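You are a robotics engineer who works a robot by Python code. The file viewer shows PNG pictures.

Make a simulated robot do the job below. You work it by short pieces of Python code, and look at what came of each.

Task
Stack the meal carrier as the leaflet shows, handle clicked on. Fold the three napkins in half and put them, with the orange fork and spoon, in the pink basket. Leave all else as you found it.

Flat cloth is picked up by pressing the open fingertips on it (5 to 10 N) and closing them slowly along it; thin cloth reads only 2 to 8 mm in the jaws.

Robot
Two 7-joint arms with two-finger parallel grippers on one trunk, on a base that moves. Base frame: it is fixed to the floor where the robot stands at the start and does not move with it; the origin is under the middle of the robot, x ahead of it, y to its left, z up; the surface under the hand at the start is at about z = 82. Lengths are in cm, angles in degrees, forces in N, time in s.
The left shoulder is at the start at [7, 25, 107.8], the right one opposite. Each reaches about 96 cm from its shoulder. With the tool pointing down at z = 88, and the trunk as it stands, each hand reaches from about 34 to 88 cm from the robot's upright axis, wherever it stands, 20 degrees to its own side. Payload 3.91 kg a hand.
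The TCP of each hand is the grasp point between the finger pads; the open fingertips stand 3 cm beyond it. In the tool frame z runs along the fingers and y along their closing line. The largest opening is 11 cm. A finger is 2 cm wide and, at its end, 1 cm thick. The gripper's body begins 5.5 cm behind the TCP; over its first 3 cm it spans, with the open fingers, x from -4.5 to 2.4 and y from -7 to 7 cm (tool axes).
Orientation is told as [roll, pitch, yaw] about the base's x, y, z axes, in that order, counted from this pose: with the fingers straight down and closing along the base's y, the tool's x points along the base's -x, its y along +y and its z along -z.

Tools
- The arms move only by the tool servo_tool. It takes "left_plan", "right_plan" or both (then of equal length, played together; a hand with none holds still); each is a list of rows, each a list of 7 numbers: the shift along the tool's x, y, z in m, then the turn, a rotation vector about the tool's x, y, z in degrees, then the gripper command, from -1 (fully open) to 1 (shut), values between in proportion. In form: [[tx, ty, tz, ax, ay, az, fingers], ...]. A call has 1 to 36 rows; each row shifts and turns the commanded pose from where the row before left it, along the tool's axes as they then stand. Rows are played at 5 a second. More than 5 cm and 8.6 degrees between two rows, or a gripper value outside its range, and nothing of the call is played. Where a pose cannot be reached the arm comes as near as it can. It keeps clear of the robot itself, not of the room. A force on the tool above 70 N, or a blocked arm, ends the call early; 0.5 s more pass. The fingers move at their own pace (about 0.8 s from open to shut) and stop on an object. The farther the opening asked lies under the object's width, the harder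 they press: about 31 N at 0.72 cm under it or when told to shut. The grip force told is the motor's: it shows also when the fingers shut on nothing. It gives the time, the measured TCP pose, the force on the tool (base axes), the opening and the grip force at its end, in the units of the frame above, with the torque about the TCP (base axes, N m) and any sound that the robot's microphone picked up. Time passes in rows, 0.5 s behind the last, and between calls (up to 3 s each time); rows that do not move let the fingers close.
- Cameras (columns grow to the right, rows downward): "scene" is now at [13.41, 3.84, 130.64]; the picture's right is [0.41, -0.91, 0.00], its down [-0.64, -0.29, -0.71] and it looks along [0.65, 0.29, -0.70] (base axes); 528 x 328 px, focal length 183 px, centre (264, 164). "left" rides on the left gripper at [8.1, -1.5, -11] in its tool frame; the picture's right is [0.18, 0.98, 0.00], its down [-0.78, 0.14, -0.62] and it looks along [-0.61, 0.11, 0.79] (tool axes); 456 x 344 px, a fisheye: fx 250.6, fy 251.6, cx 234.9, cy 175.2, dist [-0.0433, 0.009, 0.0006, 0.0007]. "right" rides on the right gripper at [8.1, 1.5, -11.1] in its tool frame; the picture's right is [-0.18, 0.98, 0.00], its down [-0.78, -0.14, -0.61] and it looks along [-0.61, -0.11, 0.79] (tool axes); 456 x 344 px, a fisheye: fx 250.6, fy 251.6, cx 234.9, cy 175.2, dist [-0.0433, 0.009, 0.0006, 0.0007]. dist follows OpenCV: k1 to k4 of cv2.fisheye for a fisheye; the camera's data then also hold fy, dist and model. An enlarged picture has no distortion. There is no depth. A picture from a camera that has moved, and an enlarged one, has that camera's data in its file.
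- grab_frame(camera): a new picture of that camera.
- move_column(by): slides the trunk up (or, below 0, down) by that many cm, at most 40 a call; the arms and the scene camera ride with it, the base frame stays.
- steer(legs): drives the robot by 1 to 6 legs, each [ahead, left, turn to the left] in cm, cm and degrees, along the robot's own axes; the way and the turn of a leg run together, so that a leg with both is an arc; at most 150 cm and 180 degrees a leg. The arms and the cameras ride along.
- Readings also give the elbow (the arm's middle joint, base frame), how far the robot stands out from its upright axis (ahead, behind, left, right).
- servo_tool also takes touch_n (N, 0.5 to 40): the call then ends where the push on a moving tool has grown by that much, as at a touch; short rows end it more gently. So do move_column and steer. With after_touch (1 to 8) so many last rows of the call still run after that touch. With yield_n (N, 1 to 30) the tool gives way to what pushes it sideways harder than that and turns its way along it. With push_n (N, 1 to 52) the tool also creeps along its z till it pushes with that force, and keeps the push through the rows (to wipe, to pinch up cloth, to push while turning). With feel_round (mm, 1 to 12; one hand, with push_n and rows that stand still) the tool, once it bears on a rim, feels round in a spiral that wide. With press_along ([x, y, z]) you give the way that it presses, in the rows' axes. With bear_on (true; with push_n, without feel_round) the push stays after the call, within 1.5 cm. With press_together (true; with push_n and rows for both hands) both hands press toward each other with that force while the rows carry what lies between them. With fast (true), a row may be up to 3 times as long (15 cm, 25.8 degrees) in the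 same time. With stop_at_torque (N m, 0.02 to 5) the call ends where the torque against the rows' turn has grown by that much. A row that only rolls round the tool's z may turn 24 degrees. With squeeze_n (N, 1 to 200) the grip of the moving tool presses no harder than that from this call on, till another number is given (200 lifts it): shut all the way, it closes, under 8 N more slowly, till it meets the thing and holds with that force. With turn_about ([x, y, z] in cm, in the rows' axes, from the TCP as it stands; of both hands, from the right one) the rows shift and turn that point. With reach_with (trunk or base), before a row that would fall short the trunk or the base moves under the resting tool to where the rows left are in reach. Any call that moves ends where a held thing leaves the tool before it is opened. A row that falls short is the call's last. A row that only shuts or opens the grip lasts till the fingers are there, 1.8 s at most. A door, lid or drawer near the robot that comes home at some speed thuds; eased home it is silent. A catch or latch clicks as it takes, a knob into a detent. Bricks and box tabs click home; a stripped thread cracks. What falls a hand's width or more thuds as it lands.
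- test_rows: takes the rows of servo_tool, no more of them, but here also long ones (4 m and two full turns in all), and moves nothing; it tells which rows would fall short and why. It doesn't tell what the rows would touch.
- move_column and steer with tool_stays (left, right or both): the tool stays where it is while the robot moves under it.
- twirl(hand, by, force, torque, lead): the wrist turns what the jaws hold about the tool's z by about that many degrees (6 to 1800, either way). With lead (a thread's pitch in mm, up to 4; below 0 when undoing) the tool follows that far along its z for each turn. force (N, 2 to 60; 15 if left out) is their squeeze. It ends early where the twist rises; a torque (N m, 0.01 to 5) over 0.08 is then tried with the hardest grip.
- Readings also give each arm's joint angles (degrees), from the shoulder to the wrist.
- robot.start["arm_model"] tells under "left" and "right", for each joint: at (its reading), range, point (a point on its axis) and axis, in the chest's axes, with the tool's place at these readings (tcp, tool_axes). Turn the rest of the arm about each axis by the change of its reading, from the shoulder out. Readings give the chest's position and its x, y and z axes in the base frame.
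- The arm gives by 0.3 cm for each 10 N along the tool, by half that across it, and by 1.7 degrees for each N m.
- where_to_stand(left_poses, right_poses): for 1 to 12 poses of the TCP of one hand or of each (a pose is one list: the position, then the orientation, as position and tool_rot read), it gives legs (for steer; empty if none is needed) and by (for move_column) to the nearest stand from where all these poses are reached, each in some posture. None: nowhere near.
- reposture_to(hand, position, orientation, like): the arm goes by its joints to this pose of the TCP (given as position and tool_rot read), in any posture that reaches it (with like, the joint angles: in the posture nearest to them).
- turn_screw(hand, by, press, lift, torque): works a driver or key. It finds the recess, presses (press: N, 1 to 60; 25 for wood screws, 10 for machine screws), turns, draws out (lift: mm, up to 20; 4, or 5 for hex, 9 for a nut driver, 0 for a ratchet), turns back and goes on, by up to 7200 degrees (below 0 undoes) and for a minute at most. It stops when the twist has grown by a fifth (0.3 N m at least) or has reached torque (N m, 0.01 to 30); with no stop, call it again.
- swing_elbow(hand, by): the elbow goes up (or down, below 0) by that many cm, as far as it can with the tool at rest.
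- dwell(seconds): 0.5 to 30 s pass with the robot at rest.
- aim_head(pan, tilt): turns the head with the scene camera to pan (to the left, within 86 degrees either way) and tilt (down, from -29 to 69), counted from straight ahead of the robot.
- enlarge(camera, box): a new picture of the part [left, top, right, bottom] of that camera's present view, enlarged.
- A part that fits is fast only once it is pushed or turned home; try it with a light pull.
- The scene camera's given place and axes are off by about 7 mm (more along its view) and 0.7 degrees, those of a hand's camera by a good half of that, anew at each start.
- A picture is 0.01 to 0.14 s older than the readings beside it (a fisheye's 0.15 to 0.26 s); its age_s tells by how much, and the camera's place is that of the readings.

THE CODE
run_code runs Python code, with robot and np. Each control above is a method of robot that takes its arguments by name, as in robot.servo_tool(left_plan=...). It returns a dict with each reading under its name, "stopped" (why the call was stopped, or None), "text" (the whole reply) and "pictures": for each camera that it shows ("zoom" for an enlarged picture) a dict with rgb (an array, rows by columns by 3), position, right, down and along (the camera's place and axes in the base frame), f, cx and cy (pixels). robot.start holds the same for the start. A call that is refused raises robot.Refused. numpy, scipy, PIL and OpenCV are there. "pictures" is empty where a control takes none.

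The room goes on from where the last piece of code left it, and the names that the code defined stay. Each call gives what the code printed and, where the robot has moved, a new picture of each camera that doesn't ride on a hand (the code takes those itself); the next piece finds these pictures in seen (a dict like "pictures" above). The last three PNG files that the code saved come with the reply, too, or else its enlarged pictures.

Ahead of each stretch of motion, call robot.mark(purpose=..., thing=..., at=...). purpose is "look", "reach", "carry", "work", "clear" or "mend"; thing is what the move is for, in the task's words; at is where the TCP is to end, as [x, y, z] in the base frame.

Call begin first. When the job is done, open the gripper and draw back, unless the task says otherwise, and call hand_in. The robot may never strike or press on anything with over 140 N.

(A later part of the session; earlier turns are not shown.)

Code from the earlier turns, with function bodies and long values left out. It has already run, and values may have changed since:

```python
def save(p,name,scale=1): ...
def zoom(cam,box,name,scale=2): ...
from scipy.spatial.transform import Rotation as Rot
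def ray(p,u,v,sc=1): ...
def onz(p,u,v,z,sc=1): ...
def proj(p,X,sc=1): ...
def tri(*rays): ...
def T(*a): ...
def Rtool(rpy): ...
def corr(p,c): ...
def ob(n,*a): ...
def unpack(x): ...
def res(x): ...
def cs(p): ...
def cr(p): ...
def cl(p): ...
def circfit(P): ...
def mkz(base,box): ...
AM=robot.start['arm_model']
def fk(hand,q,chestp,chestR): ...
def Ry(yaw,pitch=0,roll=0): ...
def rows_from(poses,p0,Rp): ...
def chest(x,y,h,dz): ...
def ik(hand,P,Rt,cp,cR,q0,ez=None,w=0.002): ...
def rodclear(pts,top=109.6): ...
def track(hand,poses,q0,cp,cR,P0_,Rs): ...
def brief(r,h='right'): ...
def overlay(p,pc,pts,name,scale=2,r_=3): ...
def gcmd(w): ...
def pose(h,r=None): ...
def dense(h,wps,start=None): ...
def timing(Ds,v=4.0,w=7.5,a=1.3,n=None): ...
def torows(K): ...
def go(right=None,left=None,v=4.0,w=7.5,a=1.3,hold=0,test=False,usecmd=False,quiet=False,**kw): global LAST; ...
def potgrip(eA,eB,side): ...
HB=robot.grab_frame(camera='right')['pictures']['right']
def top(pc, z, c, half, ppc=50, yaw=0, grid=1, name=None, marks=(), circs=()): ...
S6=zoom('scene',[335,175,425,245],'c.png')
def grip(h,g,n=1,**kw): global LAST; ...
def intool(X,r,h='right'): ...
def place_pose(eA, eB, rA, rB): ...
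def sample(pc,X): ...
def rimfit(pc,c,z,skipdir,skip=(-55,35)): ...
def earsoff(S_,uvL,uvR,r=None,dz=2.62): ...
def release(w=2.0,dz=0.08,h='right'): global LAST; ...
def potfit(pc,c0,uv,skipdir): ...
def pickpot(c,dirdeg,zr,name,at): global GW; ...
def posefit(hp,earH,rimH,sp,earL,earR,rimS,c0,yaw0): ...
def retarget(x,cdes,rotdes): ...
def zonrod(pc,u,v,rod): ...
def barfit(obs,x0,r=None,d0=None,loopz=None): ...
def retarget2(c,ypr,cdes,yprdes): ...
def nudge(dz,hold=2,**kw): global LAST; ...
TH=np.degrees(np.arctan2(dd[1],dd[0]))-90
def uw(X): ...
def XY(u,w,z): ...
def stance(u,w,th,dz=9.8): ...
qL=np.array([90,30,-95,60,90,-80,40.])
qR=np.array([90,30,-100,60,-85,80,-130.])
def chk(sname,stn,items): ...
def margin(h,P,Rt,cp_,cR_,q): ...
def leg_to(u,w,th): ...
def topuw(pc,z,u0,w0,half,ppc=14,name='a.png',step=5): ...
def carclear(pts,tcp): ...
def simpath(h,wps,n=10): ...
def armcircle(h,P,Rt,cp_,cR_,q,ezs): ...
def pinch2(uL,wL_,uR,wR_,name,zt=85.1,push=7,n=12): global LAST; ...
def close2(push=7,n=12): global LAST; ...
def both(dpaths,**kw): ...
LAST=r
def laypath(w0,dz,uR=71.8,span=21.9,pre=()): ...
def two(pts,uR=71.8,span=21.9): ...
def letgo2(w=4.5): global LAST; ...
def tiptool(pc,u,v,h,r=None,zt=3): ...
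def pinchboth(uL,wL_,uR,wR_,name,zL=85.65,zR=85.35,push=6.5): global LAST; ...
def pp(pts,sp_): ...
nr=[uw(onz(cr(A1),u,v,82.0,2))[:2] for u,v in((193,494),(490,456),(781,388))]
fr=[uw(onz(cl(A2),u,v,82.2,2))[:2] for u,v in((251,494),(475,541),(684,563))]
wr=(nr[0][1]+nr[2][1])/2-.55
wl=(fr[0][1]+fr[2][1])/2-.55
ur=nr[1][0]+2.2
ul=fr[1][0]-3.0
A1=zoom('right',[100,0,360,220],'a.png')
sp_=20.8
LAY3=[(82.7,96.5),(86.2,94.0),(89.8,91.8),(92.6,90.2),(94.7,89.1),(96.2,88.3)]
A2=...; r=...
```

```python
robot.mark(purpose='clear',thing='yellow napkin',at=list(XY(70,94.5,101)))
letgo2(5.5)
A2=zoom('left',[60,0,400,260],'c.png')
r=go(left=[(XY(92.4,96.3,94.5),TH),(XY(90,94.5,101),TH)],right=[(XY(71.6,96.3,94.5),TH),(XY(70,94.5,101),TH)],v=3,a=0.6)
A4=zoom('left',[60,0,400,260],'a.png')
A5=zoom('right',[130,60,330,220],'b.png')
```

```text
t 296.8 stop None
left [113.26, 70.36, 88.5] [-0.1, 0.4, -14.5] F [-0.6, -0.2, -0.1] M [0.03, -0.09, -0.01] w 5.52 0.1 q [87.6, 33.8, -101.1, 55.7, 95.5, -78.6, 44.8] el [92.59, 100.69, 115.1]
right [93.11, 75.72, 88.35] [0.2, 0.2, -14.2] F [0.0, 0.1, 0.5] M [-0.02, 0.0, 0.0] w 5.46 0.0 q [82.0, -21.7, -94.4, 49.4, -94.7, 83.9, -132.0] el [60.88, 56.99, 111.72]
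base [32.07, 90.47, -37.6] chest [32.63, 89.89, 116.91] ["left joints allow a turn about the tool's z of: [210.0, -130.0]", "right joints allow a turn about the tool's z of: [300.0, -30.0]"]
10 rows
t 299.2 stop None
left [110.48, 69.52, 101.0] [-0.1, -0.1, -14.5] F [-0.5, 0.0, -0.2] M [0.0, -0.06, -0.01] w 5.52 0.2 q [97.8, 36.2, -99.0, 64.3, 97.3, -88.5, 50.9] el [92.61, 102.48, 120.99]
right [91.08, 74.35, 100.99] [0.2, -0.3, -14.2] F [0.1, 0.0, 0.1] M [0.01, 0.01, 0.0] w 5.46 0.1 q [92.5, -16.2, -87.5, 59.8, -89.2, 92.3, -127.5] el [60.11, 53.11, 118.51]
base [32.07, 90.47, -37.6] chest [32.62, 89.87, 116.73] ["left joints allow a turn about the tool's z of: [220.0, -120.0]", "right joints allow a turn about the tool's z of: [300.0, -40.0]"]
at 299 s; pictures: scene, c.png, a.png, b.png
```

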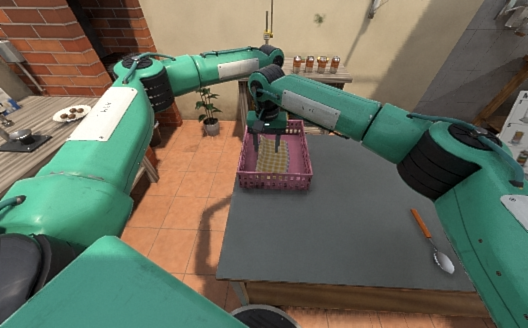

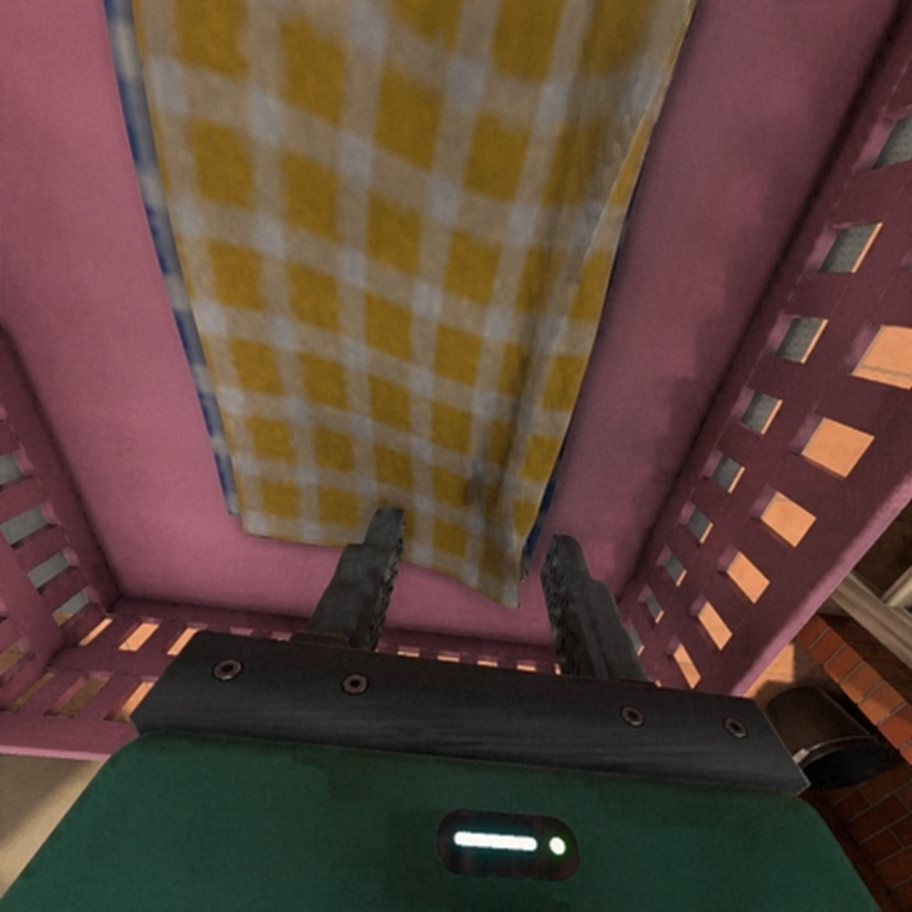

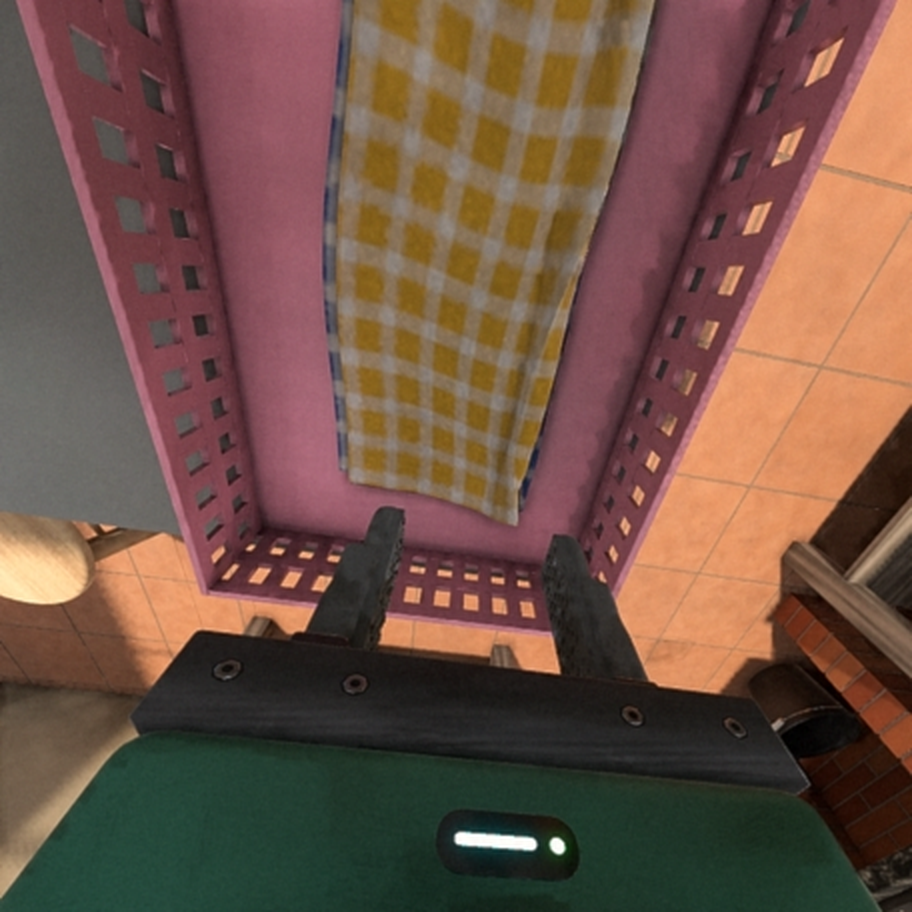

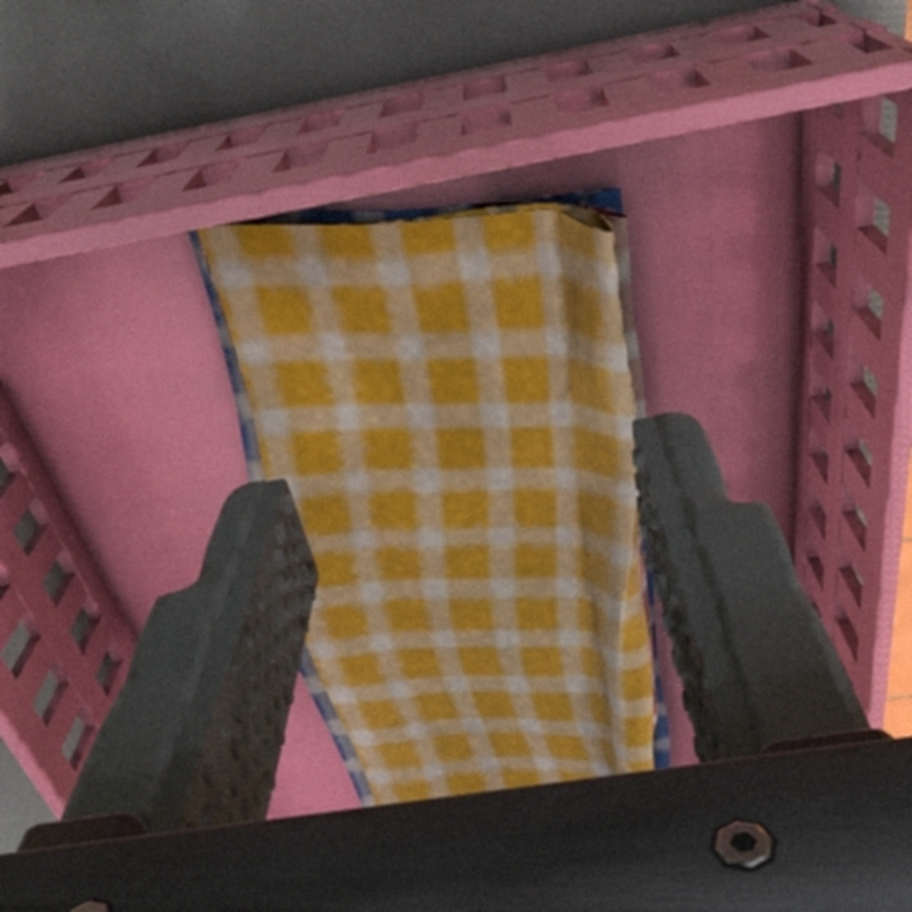

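```python
for nm,a_,b_ in(('fold far tip',(516,525),(518,607)),('far corner',(349,482),(247,532)),('blue corner',(338,468),(225,514))):
    X,e_=T((cl(A4),*a_),(cl(A2),*b_));print(nm,uw(X),e_)
A6=zoom('scene',[245,130,305,185],'a.png')
A7=zoom('left',[150,60,320,190],'b.png')
```

```text
fold far tip [95.05 98.31 85.65] [0.03, 0.03]
far corner [95.33 86.   82.58] [0.03, 0.03]
blue corner [94.32 85.35 82.91] [0.03, 0.03]
at 299 s; pictures: a.png, b.png
```

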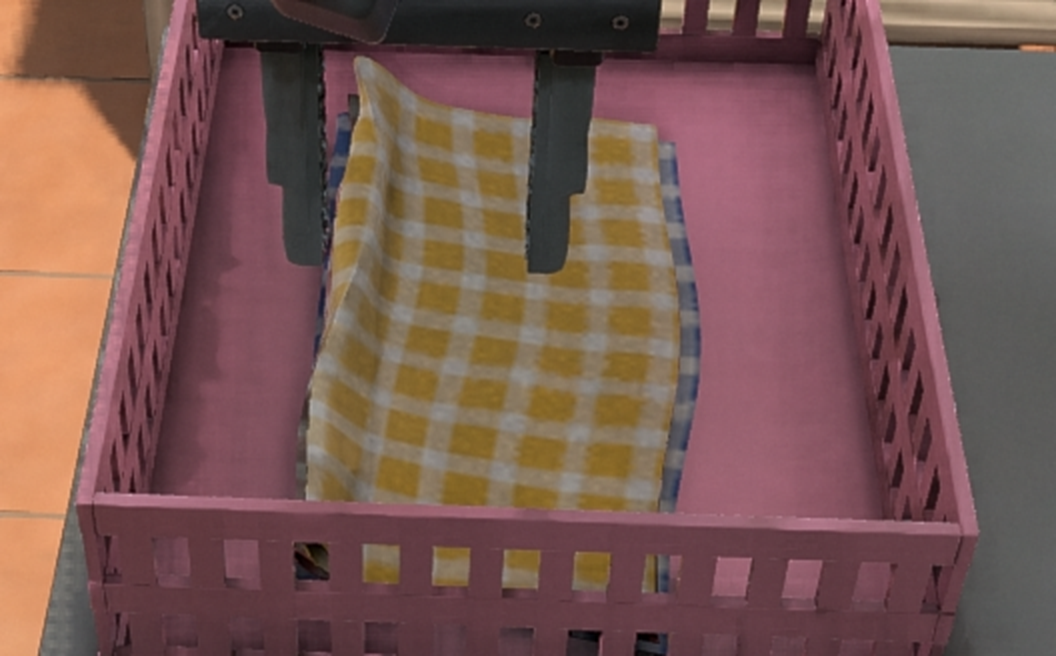

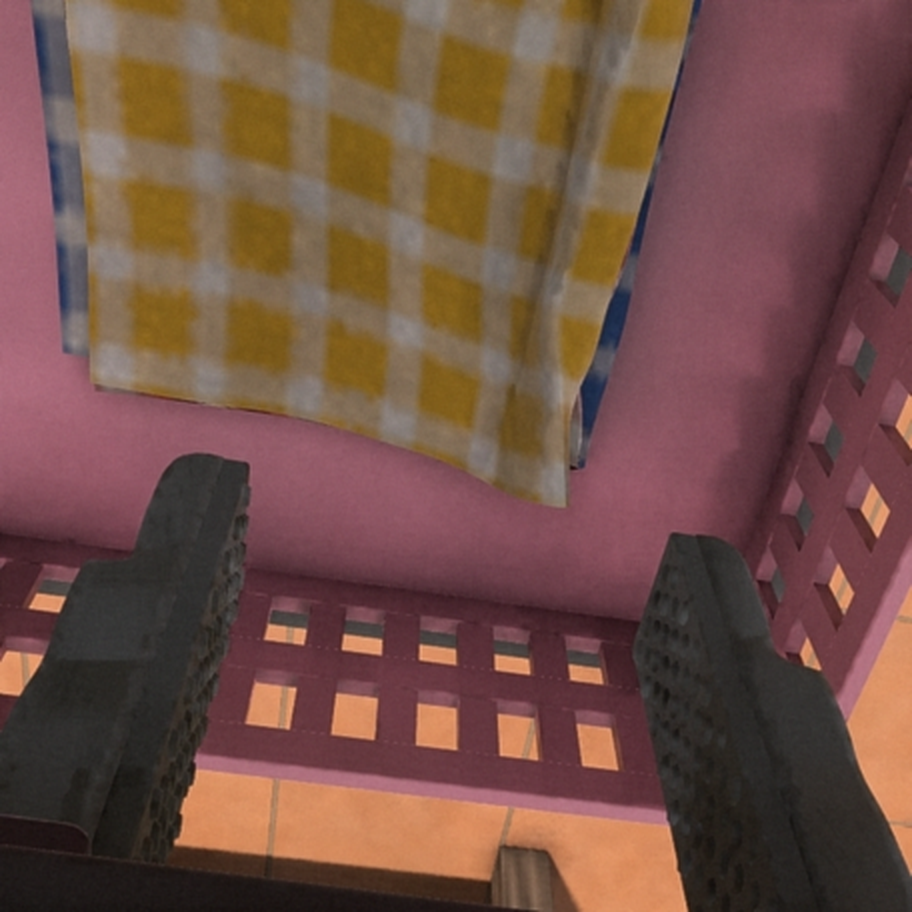

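```python
print('fork',[uw(x) for x in(onz(cs(S6),580,100,82.7,2),onz(cs(S6),679,303,82.7,2),onz(cs(S6),805,548,82,2))],uw([49.6,-49.65,82.7]))
dz=116.73+12-107.74
for u,wb,th in((7.7,39,-6),(7.7,36,-8),(7.7,42,0)):
    c_,R_=stance(u,wb,th,dz)
    for h,P,q in(('right',XY(63,-36,85),np.array([80,40,-100,40,-85,70,-150.])),('left',XY(53.5,43.9,85),qL)):
        q_,e,pts=ik(h,P,Ry(TH),c_,R_,q);print(wb,th,h,q_.round(0),round(e,2),uw(pts[3]).round(0),round(carclear(pts,P),1))
for u,wb,th in((7.7,82,8),(7.7,78,12),(7.7,88,2)):
    c_,R_=stance(u,wb,th,dz)
    for h,P,q in(('right',XY(83,82.8,85.5),qR),('left',XY(83,92,87),qL)):
        q_,e,pts=ik(h,P,Ry(TH),c_,R_,q);print(wb,th,h,q_.round(0),round(e,2),uw(pts[3]).round(0),round(carclear(pts,P),1))
```

```text
fork [array([ 69.77, -36.12,  82.7 ]), array([ 59.92, -35.99,  82.7 ]), array([ 50.69, -36.62,  82.  ])] [ 60.29 -35.92  82.7 ]
39 -6 right [  79.   60. -115.   61.  -90.   53. -172.] 8.26 [ 29. -22. 124.] 32.7
39 -6 left [  67.   32. -103.  109.   63.  -74.   89.] 0.0 [ 51.  79. 115.] 15.2
36 -8 right [  78.   57. -113.   62.  -90.   55. -172.] 6.94 [ 29. -25. 123.] 34.3
36 -8 left [  67.   39. -103.  112.   62.  -73.   88.] 0.0 [ 50.  79. 116.] 15.2
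42 0 right [  79.   69. -118.   63.  -90.   50. -172.] 9.42 [ 30. -20. 125.] 30.3
42 0 left [  68.   21. -103.  102.   65.  -75.   87.] 0.0 [ 50.  79. 115.] 15.2
82 8 right [  74.    6. -103.   39.  -89.   69. -137.] 0.0 [ 56.  61. 118.] 31.0
82 8 left [ 72. -16. -96.   6.  89. -73.  16.] 0.14 [ 48. 100. 117.] 67.3
78 12 right [  75.    8. -103.   41.  -89.   69. -134.] 0.0 [ 58.  59. 118.] 29.1
78 12 left [ 72. -17. -95.   6.  88. -72.  12.] 0.99 [ 47.  98. 117.] 65.9
88 2 right [  74.    3. -103.   35.  -88.   69. -144.] 0.0 [ 54.  64. 117.] 34.3
88 2 left [ 73.  -6. -98.  24.  88. -72.  30.] 0.0 [ 51. 108. 117.] 70.5
at 299 s; pictures: none, as the robot has not moved
```

```python
print(pose('left'),pose('right'))
print([k for k in LAST.keys()])
p=robot.grab_frame(camera='scene')['pictures']['scene']
from PIL import Image
Image.fromarray(p['rgb']).resize((1056,656),Image.LANCZOS).save('a.png')
```

```text
(array([110.48,  69.52, 101.  ]), array([ -0.1,  -0.1, -14.5])) (array([ 91.08,  74.35, 100.99]), array([  0.2,  -0.3, -14.2]))
['stopped', 'text', 't', 'left_position', 'left_tool_rot', 'left_wrist_force', 'left_moment', 'left_grip_width', 'left_gripper_force', 'left_joint angles', 'left_elbow', 'right_position', 'right_tool_rot', 'right_wrist_force', 'right_moment', 'right_grip_width', 'right_gripper_force', 'right_joint angles', 'right_elbow', "left joints allow a turn about the tool's z of", "right joints allow a turn about the tool's z of", 'trunk travel left (down, up)', 'robot x, y, heading', 'stands out', 'chest position', 'chest axes', 'head pan, tilt', 'pictures']
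at 299 s; pictures: a.png
```

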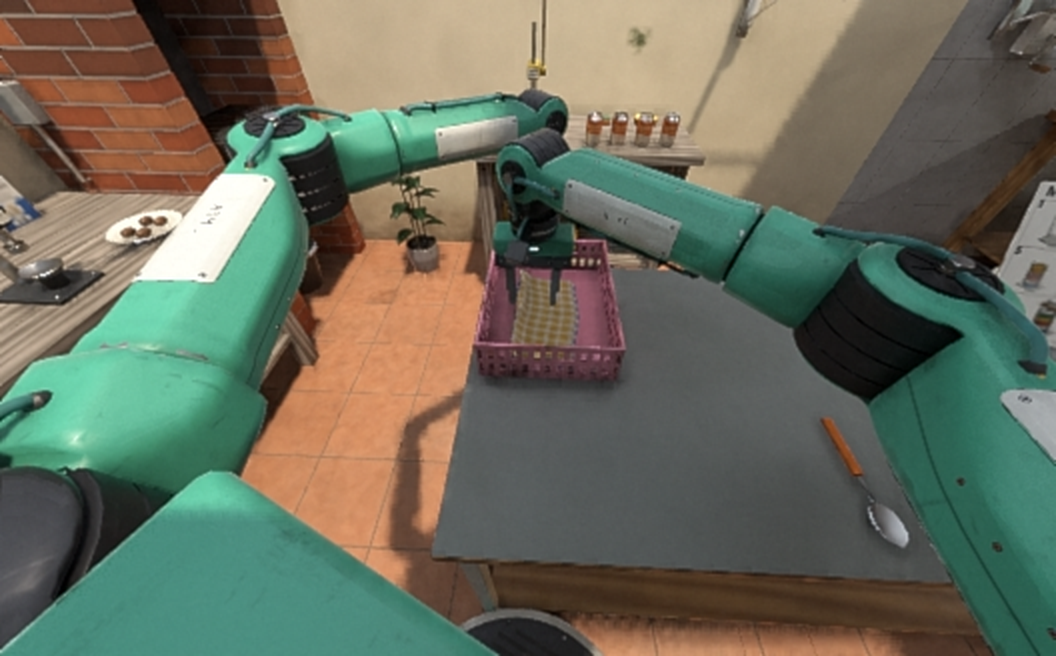

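```python
print(LAST['chest position'],LAST['trunk travel left (down, up)'])
cp0=np.array(LAST['chest position']);cR0=np.array(LAST['chest axes']).T
def ride(h,cp_,cR_):
    q=np.array(LAST[h+'_joint angles']);p,R_,pts=fk(h,q,cp_,cR_);return p,R_,pts,q
def sim2(h,cp_,cR_,q,wps,n=6,show=True):
    p,R_,pts=fk(h,q,cp_,cR_)
    from scipy.spatial.transform import Slerp
    cl_=99;out=[]
    for P,yaw in wps:
        Rt=Rtool([0,0,yaw]);sl=Slerp([0,1],Rot.from_matrix([R_,Rt]))
        for s in np.linspace(0,1,n+1)[1:]:
            k=p+(P-p)*s
            q,e,pts=ik(h,k,sl(s).as_matrix(),cp_,cR_,q);cl_=min(cl_,carclear(pts,k))
        p,R_=P,Rt
        if show:print('  ',h,uw(P).round(0),q.round(0),round(e,1),'el',uw(pts[3]).round(0),'clear',round(cl_,1))
    return q
for st in [(7.7,20,-12),(7.7,12,-12),(7.7,12,-4),(7.7,4,-8)]:
    cp_,cR_=stance(*st,dz=116.7+12-107.74)
    print(st,[uw(ride(h,cp_,cR_)[0]).round(0) for h in('left','right')])
    sim2('right',cp_,cR_,np.array(LAST['right_joint angles']),[(XY(66,-10,112),TH),(XY(63,-36,97),TH),(XY(63,-36,85),TH)])
    sim2('left',cp_,cR_,np.array(LAST['left_joint angles']),[(XY(64,44,108),TH),(XY(53.5,43.8,97),TH),(XY(53.5,43.8,85.3),TH)])
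print(AM['right']['range'],AM['left']['range'])
```

```text
[32.62, 89.87, 116.73] [-60.4, 33.6]
(7.7, 20, -12) [array([ 86.,  36., 114.]), array([ 67.,  31., 114.])]
   right [ 66. -10. 112.] [  91.   35.  -88.   90.  -89.   93. -137.] 0.0 el [ 38. -34. 129.] clear 15.3
   right [ 63. -36.  97.] [  79.   53.  -92.   76.  -94.   78. -168.] 0.0 el [ 27. -41. 124.] clear 15.3
   right [ 63. -36.  85.] [  69.   48.  -94.   67.  -96.   67. -171.] 0.0 el [ 29. -39. 119.] clear 15.3
   left [ 64.  44. 108.] [  98.   67. -102.  115.   91.  -84.   60.] 0.0 el [ 44.  75. 131.] clear 20.8
   left [54. 44. 97.] [  87.   72. -110.  130.   74.  -73.   72.] 0.0 el [ 41.  77. 127.] clear 14.2
   left [54. 44. 85.] [  75.   65. -116.  120.   62.  -61.   76.] 0.0 el [ 44.  74. 123.] clear 14.2
(7.7, 12, -12) [array([ 86.,  28., 114.]), array([ 67.,  23., 114.])]
   right [ 66. -10. 112.] [  91.   27.  -88.   90.  -89.   93. -129.] 0.0 el [ 41. -38. 129.] clear 15.5
   right [ 63. -36.  97.] [  79.   50.  -93.   85.  -96.   79. -157.] 0.0 el [ 29. -48. 124.] clear 15.5
   right [ 63. -36.  85.] [  70.   45.  -95.   76.  -99.   68. -159.] 0.0 el [ 30. -46. 118.] clear 15.5
   left [ 64.  44. 108.] [  98.   77. -102.  114.   90.  -85.   48.] 0.0 el [ 38.  70. 130.] clear 20.8
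   left [54. 44. 97.] [  88.   84. -111.  128.   75.  -72.   58.] 0.0 el [ 33.  72. 128.] clear 14.2
   left [54. 44. 85.] [  77.   76. -118.  118.   65.  -57.   63.] 0.0 el [ 38.  70. 125.] clear 14.2
(7.7, 12, -4) [array([ 83.,  38., 114.]), array([ 65.,  32., 114.])]
   right [ 66. -10. 112.] [  91.   39.  -88.   98.  -89.   93. -125.] 0.0 el [ 43. -39. 129.] clear 14.0
   right [ 63. -36.  97.] [  78.   63.  -93.   92.  -96.   77. -155.] 0.0 el [ 30. -50. 125.] clear 14.0
   right [ 63. -36.  85.] [  69.   58.  -96.   83.  -99.   65. -156.] 0.0 el [ 32. -48. 120.] clear 14.0
   left [ 64.  44. 108.] [  97.   64. -102.  108.   91.  -84.   48.] 0.0 el [ 38.  70. 131.] clear 20.8
   left [54. 44. 97.] [  87.   71. -109.  123.   77.  -73.   58.] 0.0 el [ 33.  73. 128.] clear 14.2
   left [54. 44. 85.] [  76.   65. -114.  114.   67.  -60.   61.] 0.0 el [ 36.  70. 124.] clear 14.2
(7.7, 4, -8) [array([ 85.,  25., 114.]), array([ 66.,  19., 114.])]
   right [ 66. -10. 112.] [  91.   24.  -88.   92.  -89.   93. -120.] 0.0 el [ 46. -41. 129.] clear 15.4
   right [ 63. -36.  97.] [  79.   52.  -94.   94.  -98.   78. -145.] 0.0 el [ 32. -55. 124.] clear 15.4
   right [ 63. -36.  85.] [  70.   47.  -97.   85. -103.   67. -146.] 0.0 el [ 34. -53. 119.] clear 15.4
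   left [ 64.  44. 108.] [  98.   78. -102.  107.   91.  -85.   37.] 0.0 el [ 33.  65. 130.] clear 20.8
   left [54. 44. 97.] [  89.   87. -110.  121.   78.  -72.   44.] 0.0 el [ 27.  67. 128.] clear 14.2
   left [54. 44. 85.] [  78.   79. -118.  112.   70.  -55.   48.] 0.0 el [ 32.  65. 126.] clear 14.2
[[-66.0, 170.0], [-23.0, 147.0], [-147.0, 147.0], [2.0, 144.0], [-164.0, 164.0], [-115.0, 115.0], [-172.0, 172.0]] [[-66.0, 170.0], [-23.0, 147.0], [-147.0, 147.0], [2.0, 144.0], [-164.0, 164.0], [-115.0, 115.0], [-172.0, 172.0]]
at 299 s; pictures: none, as the robot has not moved
```

```python
robot.mark(purpose='reach',thing='orange fork and spoon',at=[float(x) for x in XY(63,-36,85)])
r=robot.move_column(by=12);LAST=r;brief(r,'both')
print(uw(np.array(r['right_elbow'])),uw(pose('right')[0]),uw(pose('left')[0]))
assert r['right_elbow'][2]>127 and not r['stopped']
leg=leg_to(7.2,12,-2);print(leg)
r=robot.steer(legs=[leg]);LAST=r;brief(r,'both')
x,y,h=r['robot x, y, heading'];print(uw(np.array([x,y,0])),h-TH,uw(pose('right')[0]),uw(pose('left')[0]))
for c,n in(('left','a.png'),('right','b.png')):
    save(robot.grab_frame(camera=c)['pictures'][c],n,2)
```

```text
t 301.2 stop None
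left [110.52, 69.51, 112.94] [-0.1, 0.0, -14.5] F [-0.6, 0.3, -0.5] M [-0.06, -0.07, -0.01] w 5.52 0.0 q [98.0, 36.2, -99.4, 64.4, 97.7, -88.3, 50.9] el [92.6, 102.51, 133.01]
right [91.1, 74.37, 112.92] [0.1, -0.1, -14.2] F [0.1, -0.1, 0.1] M [0.02, 0.01, 0.0] w 5.46 0.0 q [92.6, -16.2, -87.7, 59.9, -88.9, 92.3, -127.4] el [60.1, 53.2, 130.51]
base [32.07, 90.47, -37.6] chest [32.73, 89.86, 128.67] []
[ 45.16  66.35 130.51] [ 70.    94.5  112.92] [ 90.02  94.57 112.94]
[16.857440109339933, -82.37404853112609, 21.355084167403753]
t 305.7 stop None
left [88.96, 15.87, 112.95] [-0.1, -0.1, 6.6] F [-1.0, -0.3, -0.1] M [0.03, -0.13, -0.01] w 5.52 0.0 q [98.0, 36.3, -99.4, 64.5, 97.6, -88.3, 50.9] el [60.41, 40.4, 133.0]
right [69.13, 13.43, 113.03] [0.1, -0.2, 6.9] F [0.2, 0.2, 0.5] M [-0.03, 0.02, 0.01] w 5.46 0.0 q [92.7, -16.4, -87.6, 59.7, -88.9, 92.3, -127.5] el [47.91, -17.31, 130.62]
base [8.13, 6.86, -17.0] chest [9.05, 6.75, 128.68] []
[6.19 8.65 0.  ] -2.7550841674037514 [ 63.7   30.03 113.03] [ 82.32  37.27 112.95]
at 306 s; pictures: scene, a.png, b.png
```

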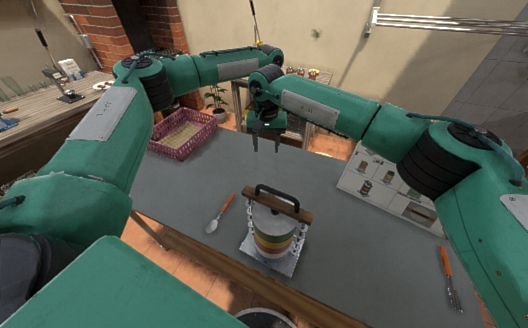

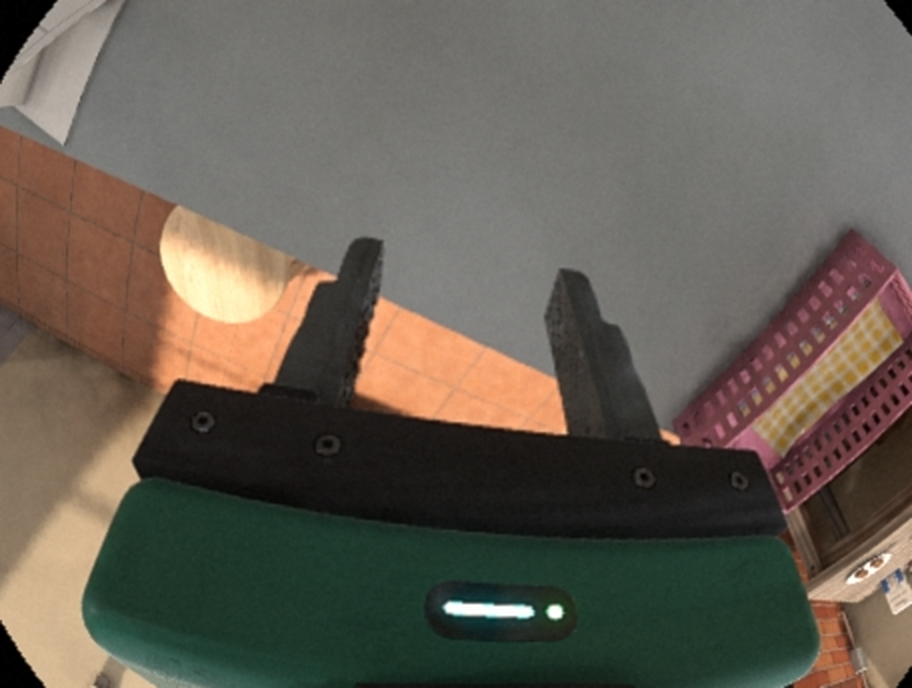

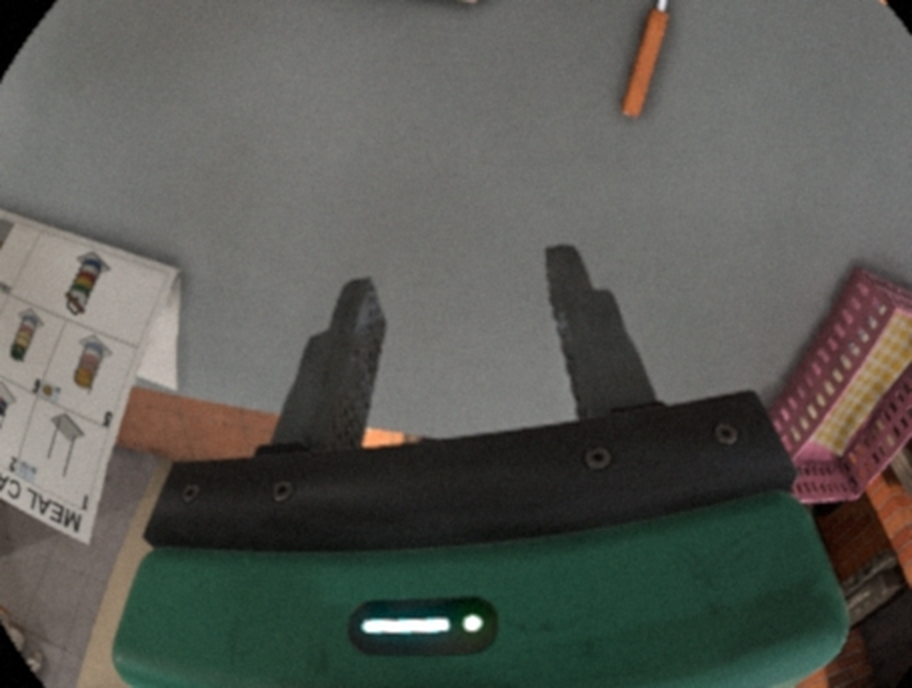

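```python
zs=zoom('scene',[190,180,254,244],'a.png')
zf=zoom('scene',[410,236,490,320],'b.png')
print(zs['rgb'].shape,zf['rgb'].shape)
import cv2
def orange(pic):
    hsv=cv2.cvtColor(pic['rgb'],cv2.COLOR_RGB2HSV)
    m=((hsv[...,0]>=3)&(hsv[...,0]<=20)&(hsv[...,1]>130)&(hsv[...,2]>70)).astype(np.uint8)
    n,lab,st,ce=cv2.connectedComponentsWithStats(m)
    return [(lab==i) for i in np.argsort(-st[:,4]) if i>0 and st[i,4]>60]
def axisof(pc,m,z=82.5):
    ys,xs=np.nonzero(m);idx=np.random.default_rng(0).choice(len(xs),min(600,len(xs)),replace=False)
    P=np.array([onz(pc,xs[i],ys[i],z,1) for i in idx]);return P
```

```text
(328, 528, 3) (328, 528, 3)
at 306 s; pictures: a.png, b.png
```

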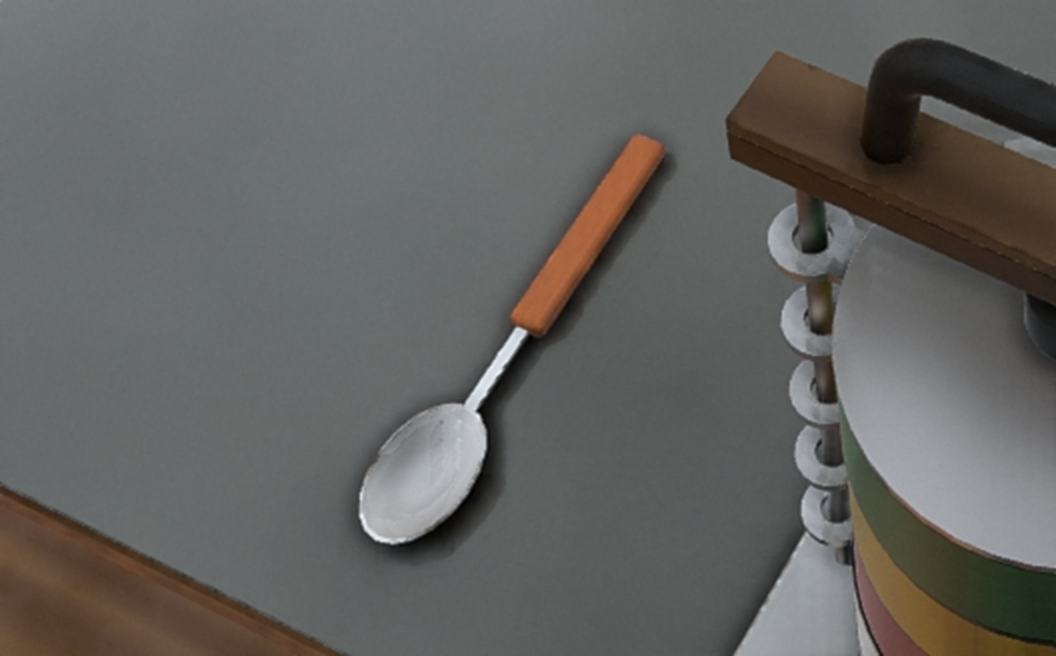

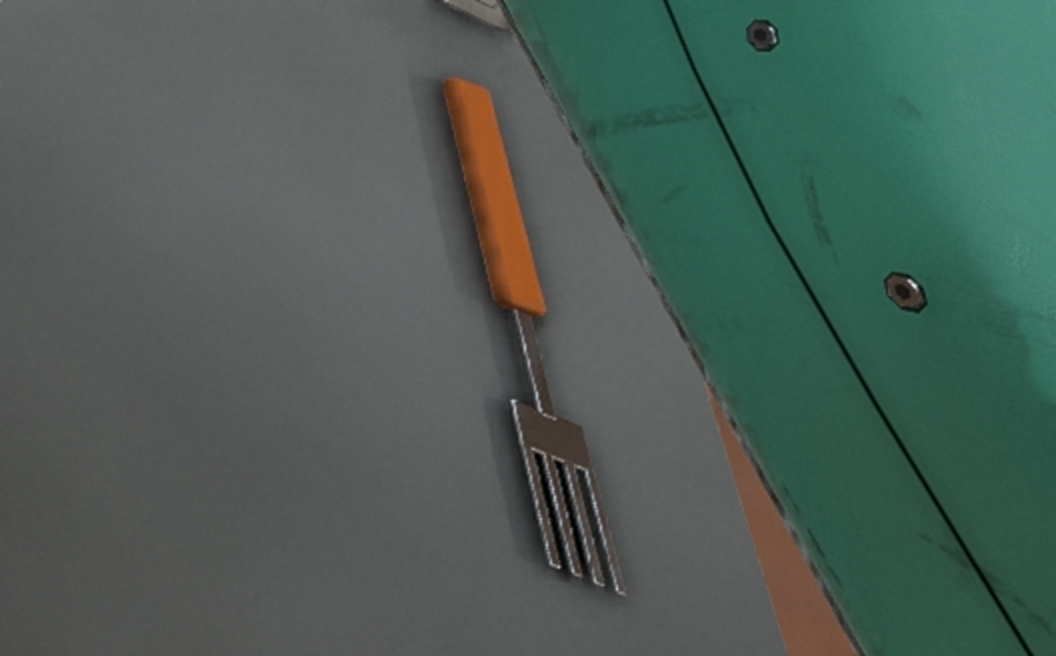

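```python
ps,pf=cs(zs),cs(zf)
for nm,pc,pts in(('spoon',ps,[(650,141),(527,324),(380,543)]),('fork',pf,[(470,82),(524,309),(592,580)])):
    print(nm,[uw(onz(pc,u,v,z,2)).round(2) for (u,v),z in zip(pts,(82.6,82.6,82.3))])
gO=gcmd(4.0)
wR=[(XY(66,5,113),TH+12),(XY(63.5,-26,106),TH+2),(XY(62.5,-36,94),TH,gO)]
wL=[(XY(72,41.5,110),TH+13),(XY(58,44,102),TH+3),(XY(53,43.9,94),TH,gO)]
simpath('right',wR);simpath('left',wL)
go(right=wR,left=wL,test=True)
```

```text
spoon [array([59.73, 43.59, 82.6 ]), array([50.06, 43.62, 82.6 ]), array([40.34, 43.78, 82.3 ])]
fork [array([ 69.97, -36.32,  82.6 ]), array([ 60.02, -36.34,  82.6 ]), array([ 50.59, -36.69,  82.3 ])]
[ 64.  30. 113.] [  93.  -17.  -88.   58.  -89.   92. -128.] 0.0 [ 51.  -5. 130.] 15.1
[ 65.  23. 113.] [  92.   -6.  -88.   70.  -89.   93. -125.] 0.0 [ 52. -12. 130.] 13.7
[ 65.  16. 113.] [  92.    4.  -88.   79.  -89.   93. -123.] 0.0 [ 53. -19. 130.] 14.6
[ 66.   8. 113.] [  92.   14.  -88.   86.  -88.   93. -123.] 0.0 [ 52. -26. 130.] 17.5
[ 66.   1. 113.] [  92.   23.  -87.   92.  -88.   93. -124.] 0.0 [ 50. -32. 130.] 20.4
[ 66.  -6. 112.] [  91.   33.  -88.   97.  -89.   93. -126.] 0.0 [ 46. -38. 129.] 24.1
[ 65. -14. 110.] [  90.   42.  -88.  101.  -90.   91. -130.] 0.0 [ 42. -43. 128.] 28.9
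[ 64. -21. 108.] [  88.   51.  -89.  102.  -92.   89. -134.] 0.0 [ 38. -47. 128.] 34.3
[ 63. -27. 106.] [  86.   57.  -90.  101.  -93.   87. -140.] 0.0 [ 35. -50. 127.] 39.3
[ 63. -32. 101.] [  82.   61.  -92.   99.  -96.   81. -145.] 0.0 [ 32. -52. 125.] 43.7
[ 62. -36.  94.] [  76.   62.  -94.   94.  -98.   74. -150.] 0.0 [ 31. -52. 124.] 45.6
[ 82.  37. 113.] [ 98.  36. -99.  63.  98. -88.  50.] 0.0 [ 49.  54. 133.] 27.7
[ 79.  39. 112.] [  98.   42. -100.   73.   97.  -87.   51.] 0.0 [ 47.  57. 133.] 29.3
[ 76.  40. 111.] [  98.   47. -100.   81.   96.  -86.   51.] 0.0 [ 44.  60. 132.] 29.1
[ 72.  41. 110.] [  98.   52. -101.   88.   95.  -85.   51.] 0.0 [ 42.  63. 132.] 26.5
[ 69.  42. 109.] [  97.   57. -101.   95.   94.  -84.   51.] 0.0 [ 40.  65. 131.] 23.9
[ 66.  43. 107.] [  97.   61. -102.  102.   92.  -83.   51.] 0.0 [ 37.  66. 131.] 21.4
[ 62.  44. 105.] [  95.   65. -104.  108.   90.  -81.   51.] 0.0 [ 35.  68. 130.] 19.2
[ 59.  44. 103.] [  94.   68. -105.  113.   87.  -79.   51.] 0.0 [ 33.  69. 129.] 17.4
[ 57.  44. 101.] [  92.   71. -107.  116.   84.  -76.   51.] 0.0 [ 32.  70. 129.] 16.0
[55. 44. 98.] [  89.   72. -109.  118.   80.  -73.   51.] 0.0 [ 31.  70. 128.] 14.9
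[53. 44. 94.] [  85.   72. -111.  119.   76.  -69.   53.] 0.0 [ 31.  70. 127.] 14.1
22 rows every row is in reach
at 306 s; pictures: scene
```

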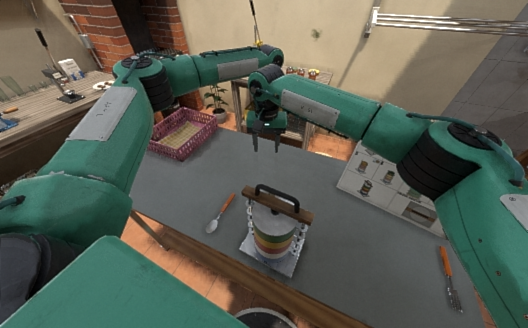

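```python
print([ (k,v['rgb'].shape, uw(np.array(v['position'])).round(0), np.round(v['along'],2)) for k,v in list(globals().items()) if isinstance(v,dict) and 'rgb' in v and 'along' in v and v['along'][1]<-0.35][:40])
save(robot.start['pictures']['right'],'a.png',2)
save(robot.start['pictures']['scene'],'b.png',2)
```

```text
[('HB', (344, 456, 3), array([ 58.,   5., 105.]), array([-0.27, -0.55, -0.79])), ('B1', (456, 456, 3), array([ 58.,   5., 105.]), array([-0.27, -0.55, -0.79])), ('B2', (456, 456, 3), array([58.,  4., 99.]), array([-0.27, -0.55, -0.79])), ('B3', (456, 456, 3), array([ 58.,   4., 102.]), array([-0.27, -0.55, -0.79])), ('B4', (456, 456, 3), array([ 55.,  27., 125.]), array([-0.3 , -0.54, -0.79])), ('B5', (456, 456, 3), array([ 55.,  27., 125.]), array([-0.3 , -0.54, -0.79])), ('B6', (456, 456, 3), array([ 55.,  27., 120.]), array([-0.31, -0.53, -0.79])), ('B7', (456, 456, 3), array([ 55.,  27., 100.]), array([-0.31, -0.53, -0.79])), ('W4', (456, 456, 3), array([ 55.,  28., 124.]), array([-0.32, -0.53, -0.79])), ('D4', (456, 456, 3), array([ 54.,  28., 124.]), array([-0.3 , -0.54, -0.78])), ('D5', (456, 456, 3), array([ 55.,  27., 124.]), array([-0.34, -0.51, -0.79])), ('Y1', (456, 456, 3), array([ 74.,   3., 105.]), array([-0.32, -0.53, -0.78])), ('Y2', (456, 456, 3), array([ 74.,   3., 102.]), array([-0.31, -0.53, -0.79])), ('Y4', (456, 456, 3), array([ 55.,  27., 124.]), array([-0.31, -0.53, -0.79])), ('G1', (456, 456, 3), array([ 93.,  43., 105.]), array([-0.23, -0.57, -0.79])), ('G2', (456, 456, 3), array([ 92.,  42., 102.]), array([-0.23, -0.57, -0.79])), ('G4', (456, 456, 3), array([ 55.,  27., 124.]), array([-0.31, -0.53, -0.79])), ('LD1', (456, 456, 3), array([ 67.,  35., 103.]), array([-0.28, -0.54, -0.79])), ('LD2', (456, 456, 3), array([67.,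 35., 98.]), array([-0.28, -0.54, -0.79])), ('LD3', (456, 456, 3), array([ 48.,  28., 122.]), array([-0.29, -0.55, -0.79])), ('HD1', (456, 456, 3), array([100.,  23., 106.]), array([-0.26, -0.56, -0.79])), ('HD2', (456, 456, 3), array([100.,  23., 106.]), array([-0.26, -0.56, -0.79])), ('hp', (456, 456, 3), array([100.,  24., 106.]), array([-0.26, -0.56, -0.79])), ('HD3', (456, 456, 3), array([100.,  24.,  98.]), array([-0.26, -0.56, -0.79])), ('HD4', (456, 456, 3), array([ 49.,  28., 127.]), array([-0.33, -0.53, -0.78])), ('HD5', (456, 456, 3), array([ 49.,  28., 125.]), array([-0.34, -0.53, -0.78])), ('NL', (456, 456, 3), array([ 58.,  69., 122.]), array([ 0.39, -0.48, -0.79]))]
at 306 s; pictures: a.png, b.png
```

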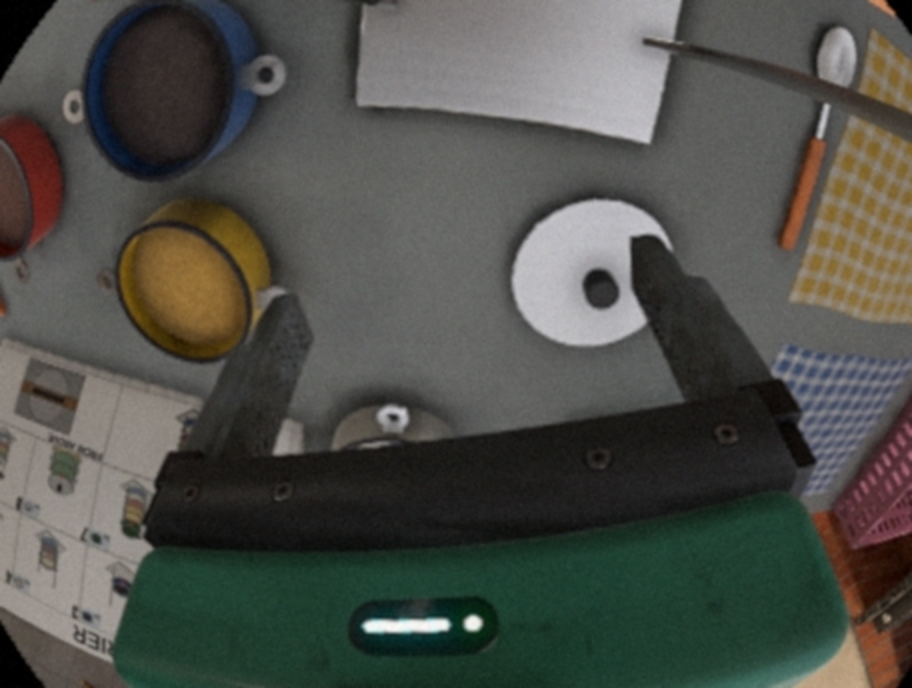

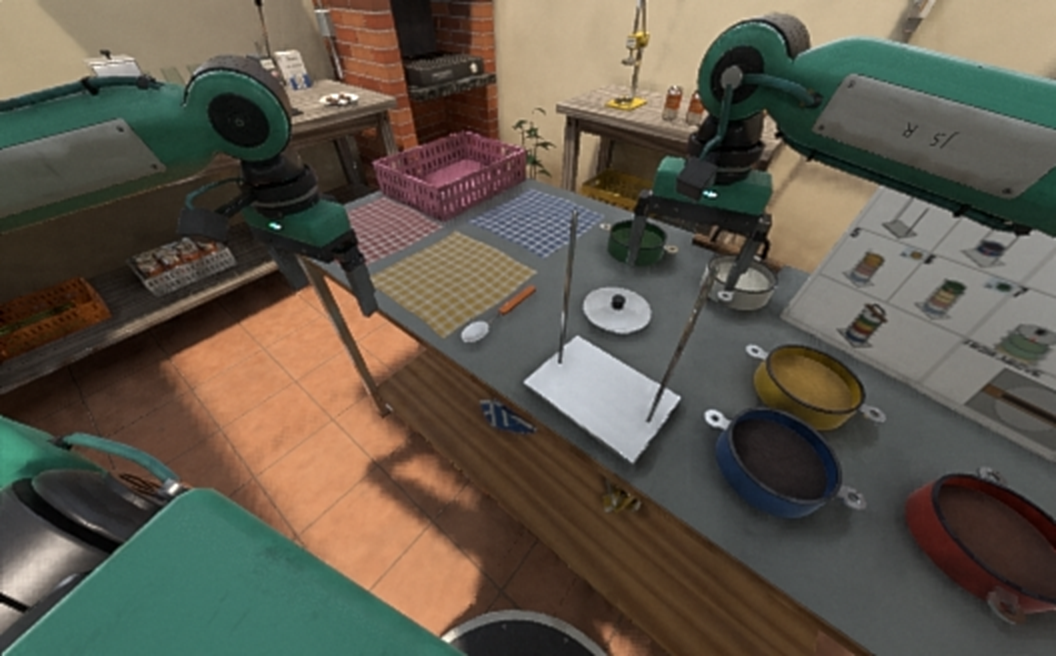

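```python
save(HB,'a.png',2)
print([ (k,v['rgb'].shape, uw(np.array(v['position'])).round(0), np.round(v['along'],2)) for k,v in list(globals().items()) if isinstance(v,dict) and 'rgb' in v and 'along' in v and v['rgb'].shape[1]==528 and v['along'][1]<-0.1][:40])
z=zoom('scene',[400,150,528,328],'b.png')
```

```text
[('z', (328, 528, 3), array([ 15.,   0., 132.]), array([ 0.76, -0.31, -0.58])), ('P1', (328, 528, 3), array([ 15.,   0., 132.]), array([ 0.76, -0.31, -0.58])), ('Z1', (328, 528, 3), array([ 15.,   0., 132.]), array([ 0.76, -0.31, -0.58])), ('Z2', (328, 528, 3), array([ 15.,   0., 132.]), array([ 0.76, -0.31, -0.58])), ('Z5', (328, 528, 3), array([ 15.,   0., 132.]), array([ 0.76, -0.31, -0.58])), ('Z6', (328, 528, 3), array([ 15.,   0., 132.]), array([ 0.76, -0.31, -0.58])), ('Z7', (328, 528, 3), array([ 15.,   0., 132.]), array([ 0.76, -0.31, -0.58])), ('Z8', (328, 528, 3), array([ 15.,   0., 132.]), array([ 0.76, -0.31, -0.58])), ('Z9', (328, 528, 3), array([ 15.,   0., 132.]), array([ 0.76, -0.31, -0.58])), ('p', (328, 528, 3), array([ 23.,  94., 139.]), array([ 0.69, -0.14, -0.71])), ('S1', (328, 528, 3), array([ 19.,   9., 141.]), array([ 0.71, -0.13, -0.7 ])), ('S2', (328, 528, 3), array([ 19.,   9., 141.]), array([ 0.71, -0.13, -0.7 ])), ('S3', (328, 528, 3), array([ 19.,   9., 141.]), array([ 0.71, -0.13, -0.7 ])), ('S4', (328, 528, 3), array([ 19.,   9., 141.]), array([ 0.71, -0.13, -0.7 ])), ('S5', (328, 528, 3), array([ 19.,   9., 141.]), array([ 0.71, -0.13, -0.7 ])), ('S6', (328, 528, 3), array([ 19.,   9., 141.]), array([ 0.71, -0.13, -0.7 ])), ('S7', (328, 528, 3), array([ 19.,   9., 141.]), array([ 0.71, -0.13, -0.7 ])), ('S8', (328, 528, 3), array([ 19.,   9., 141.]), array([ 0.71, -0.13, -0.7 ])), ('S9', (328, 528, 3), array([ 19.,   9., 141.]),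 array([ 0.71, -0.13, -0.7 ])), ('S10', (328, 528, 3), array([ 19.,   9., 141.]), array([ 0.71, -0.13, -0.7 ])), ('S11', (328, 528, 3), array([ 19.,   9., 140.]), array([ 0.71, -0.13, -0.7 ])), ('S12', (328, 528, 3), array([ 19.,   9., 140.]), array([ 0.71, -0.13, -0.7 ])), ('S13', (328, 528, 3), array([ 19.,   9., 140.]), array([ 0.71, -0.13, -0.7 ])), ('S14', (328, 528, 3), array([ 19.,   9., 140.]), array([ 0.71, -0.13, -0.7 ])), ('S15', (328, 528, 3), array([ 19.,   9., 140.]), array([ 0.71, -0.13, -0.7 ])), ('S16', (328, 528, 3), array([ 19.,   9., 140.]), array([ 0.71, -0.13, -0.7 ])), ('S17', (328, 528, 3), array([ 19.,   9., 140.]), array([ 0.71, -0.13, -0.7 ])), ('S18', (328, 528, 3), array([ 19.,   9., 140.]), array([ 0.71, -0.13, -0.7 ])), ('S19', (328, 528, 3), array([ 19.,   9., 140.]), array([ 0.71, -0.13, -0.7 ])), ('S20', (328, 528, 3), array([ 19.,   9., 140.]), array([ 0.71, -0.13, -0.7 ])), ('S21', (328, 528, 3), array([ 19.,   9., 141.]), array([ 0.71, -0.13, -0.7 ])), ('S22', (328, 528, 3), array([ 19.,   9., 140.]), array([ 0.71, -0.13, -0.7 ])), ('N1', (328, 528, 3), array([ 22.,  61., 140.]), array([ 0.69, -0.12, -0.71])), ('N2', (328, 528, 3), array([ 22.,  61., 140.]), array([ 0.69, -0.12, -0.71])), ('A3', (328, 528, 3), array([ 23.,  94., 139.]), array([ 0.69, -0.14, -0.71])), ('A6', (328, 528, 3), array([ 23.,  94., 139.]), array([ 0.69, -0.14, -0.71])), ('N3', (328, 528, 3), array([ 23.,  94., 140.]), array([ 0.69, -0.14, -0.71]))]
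at 306 s; pictures: a.png, b.png
```

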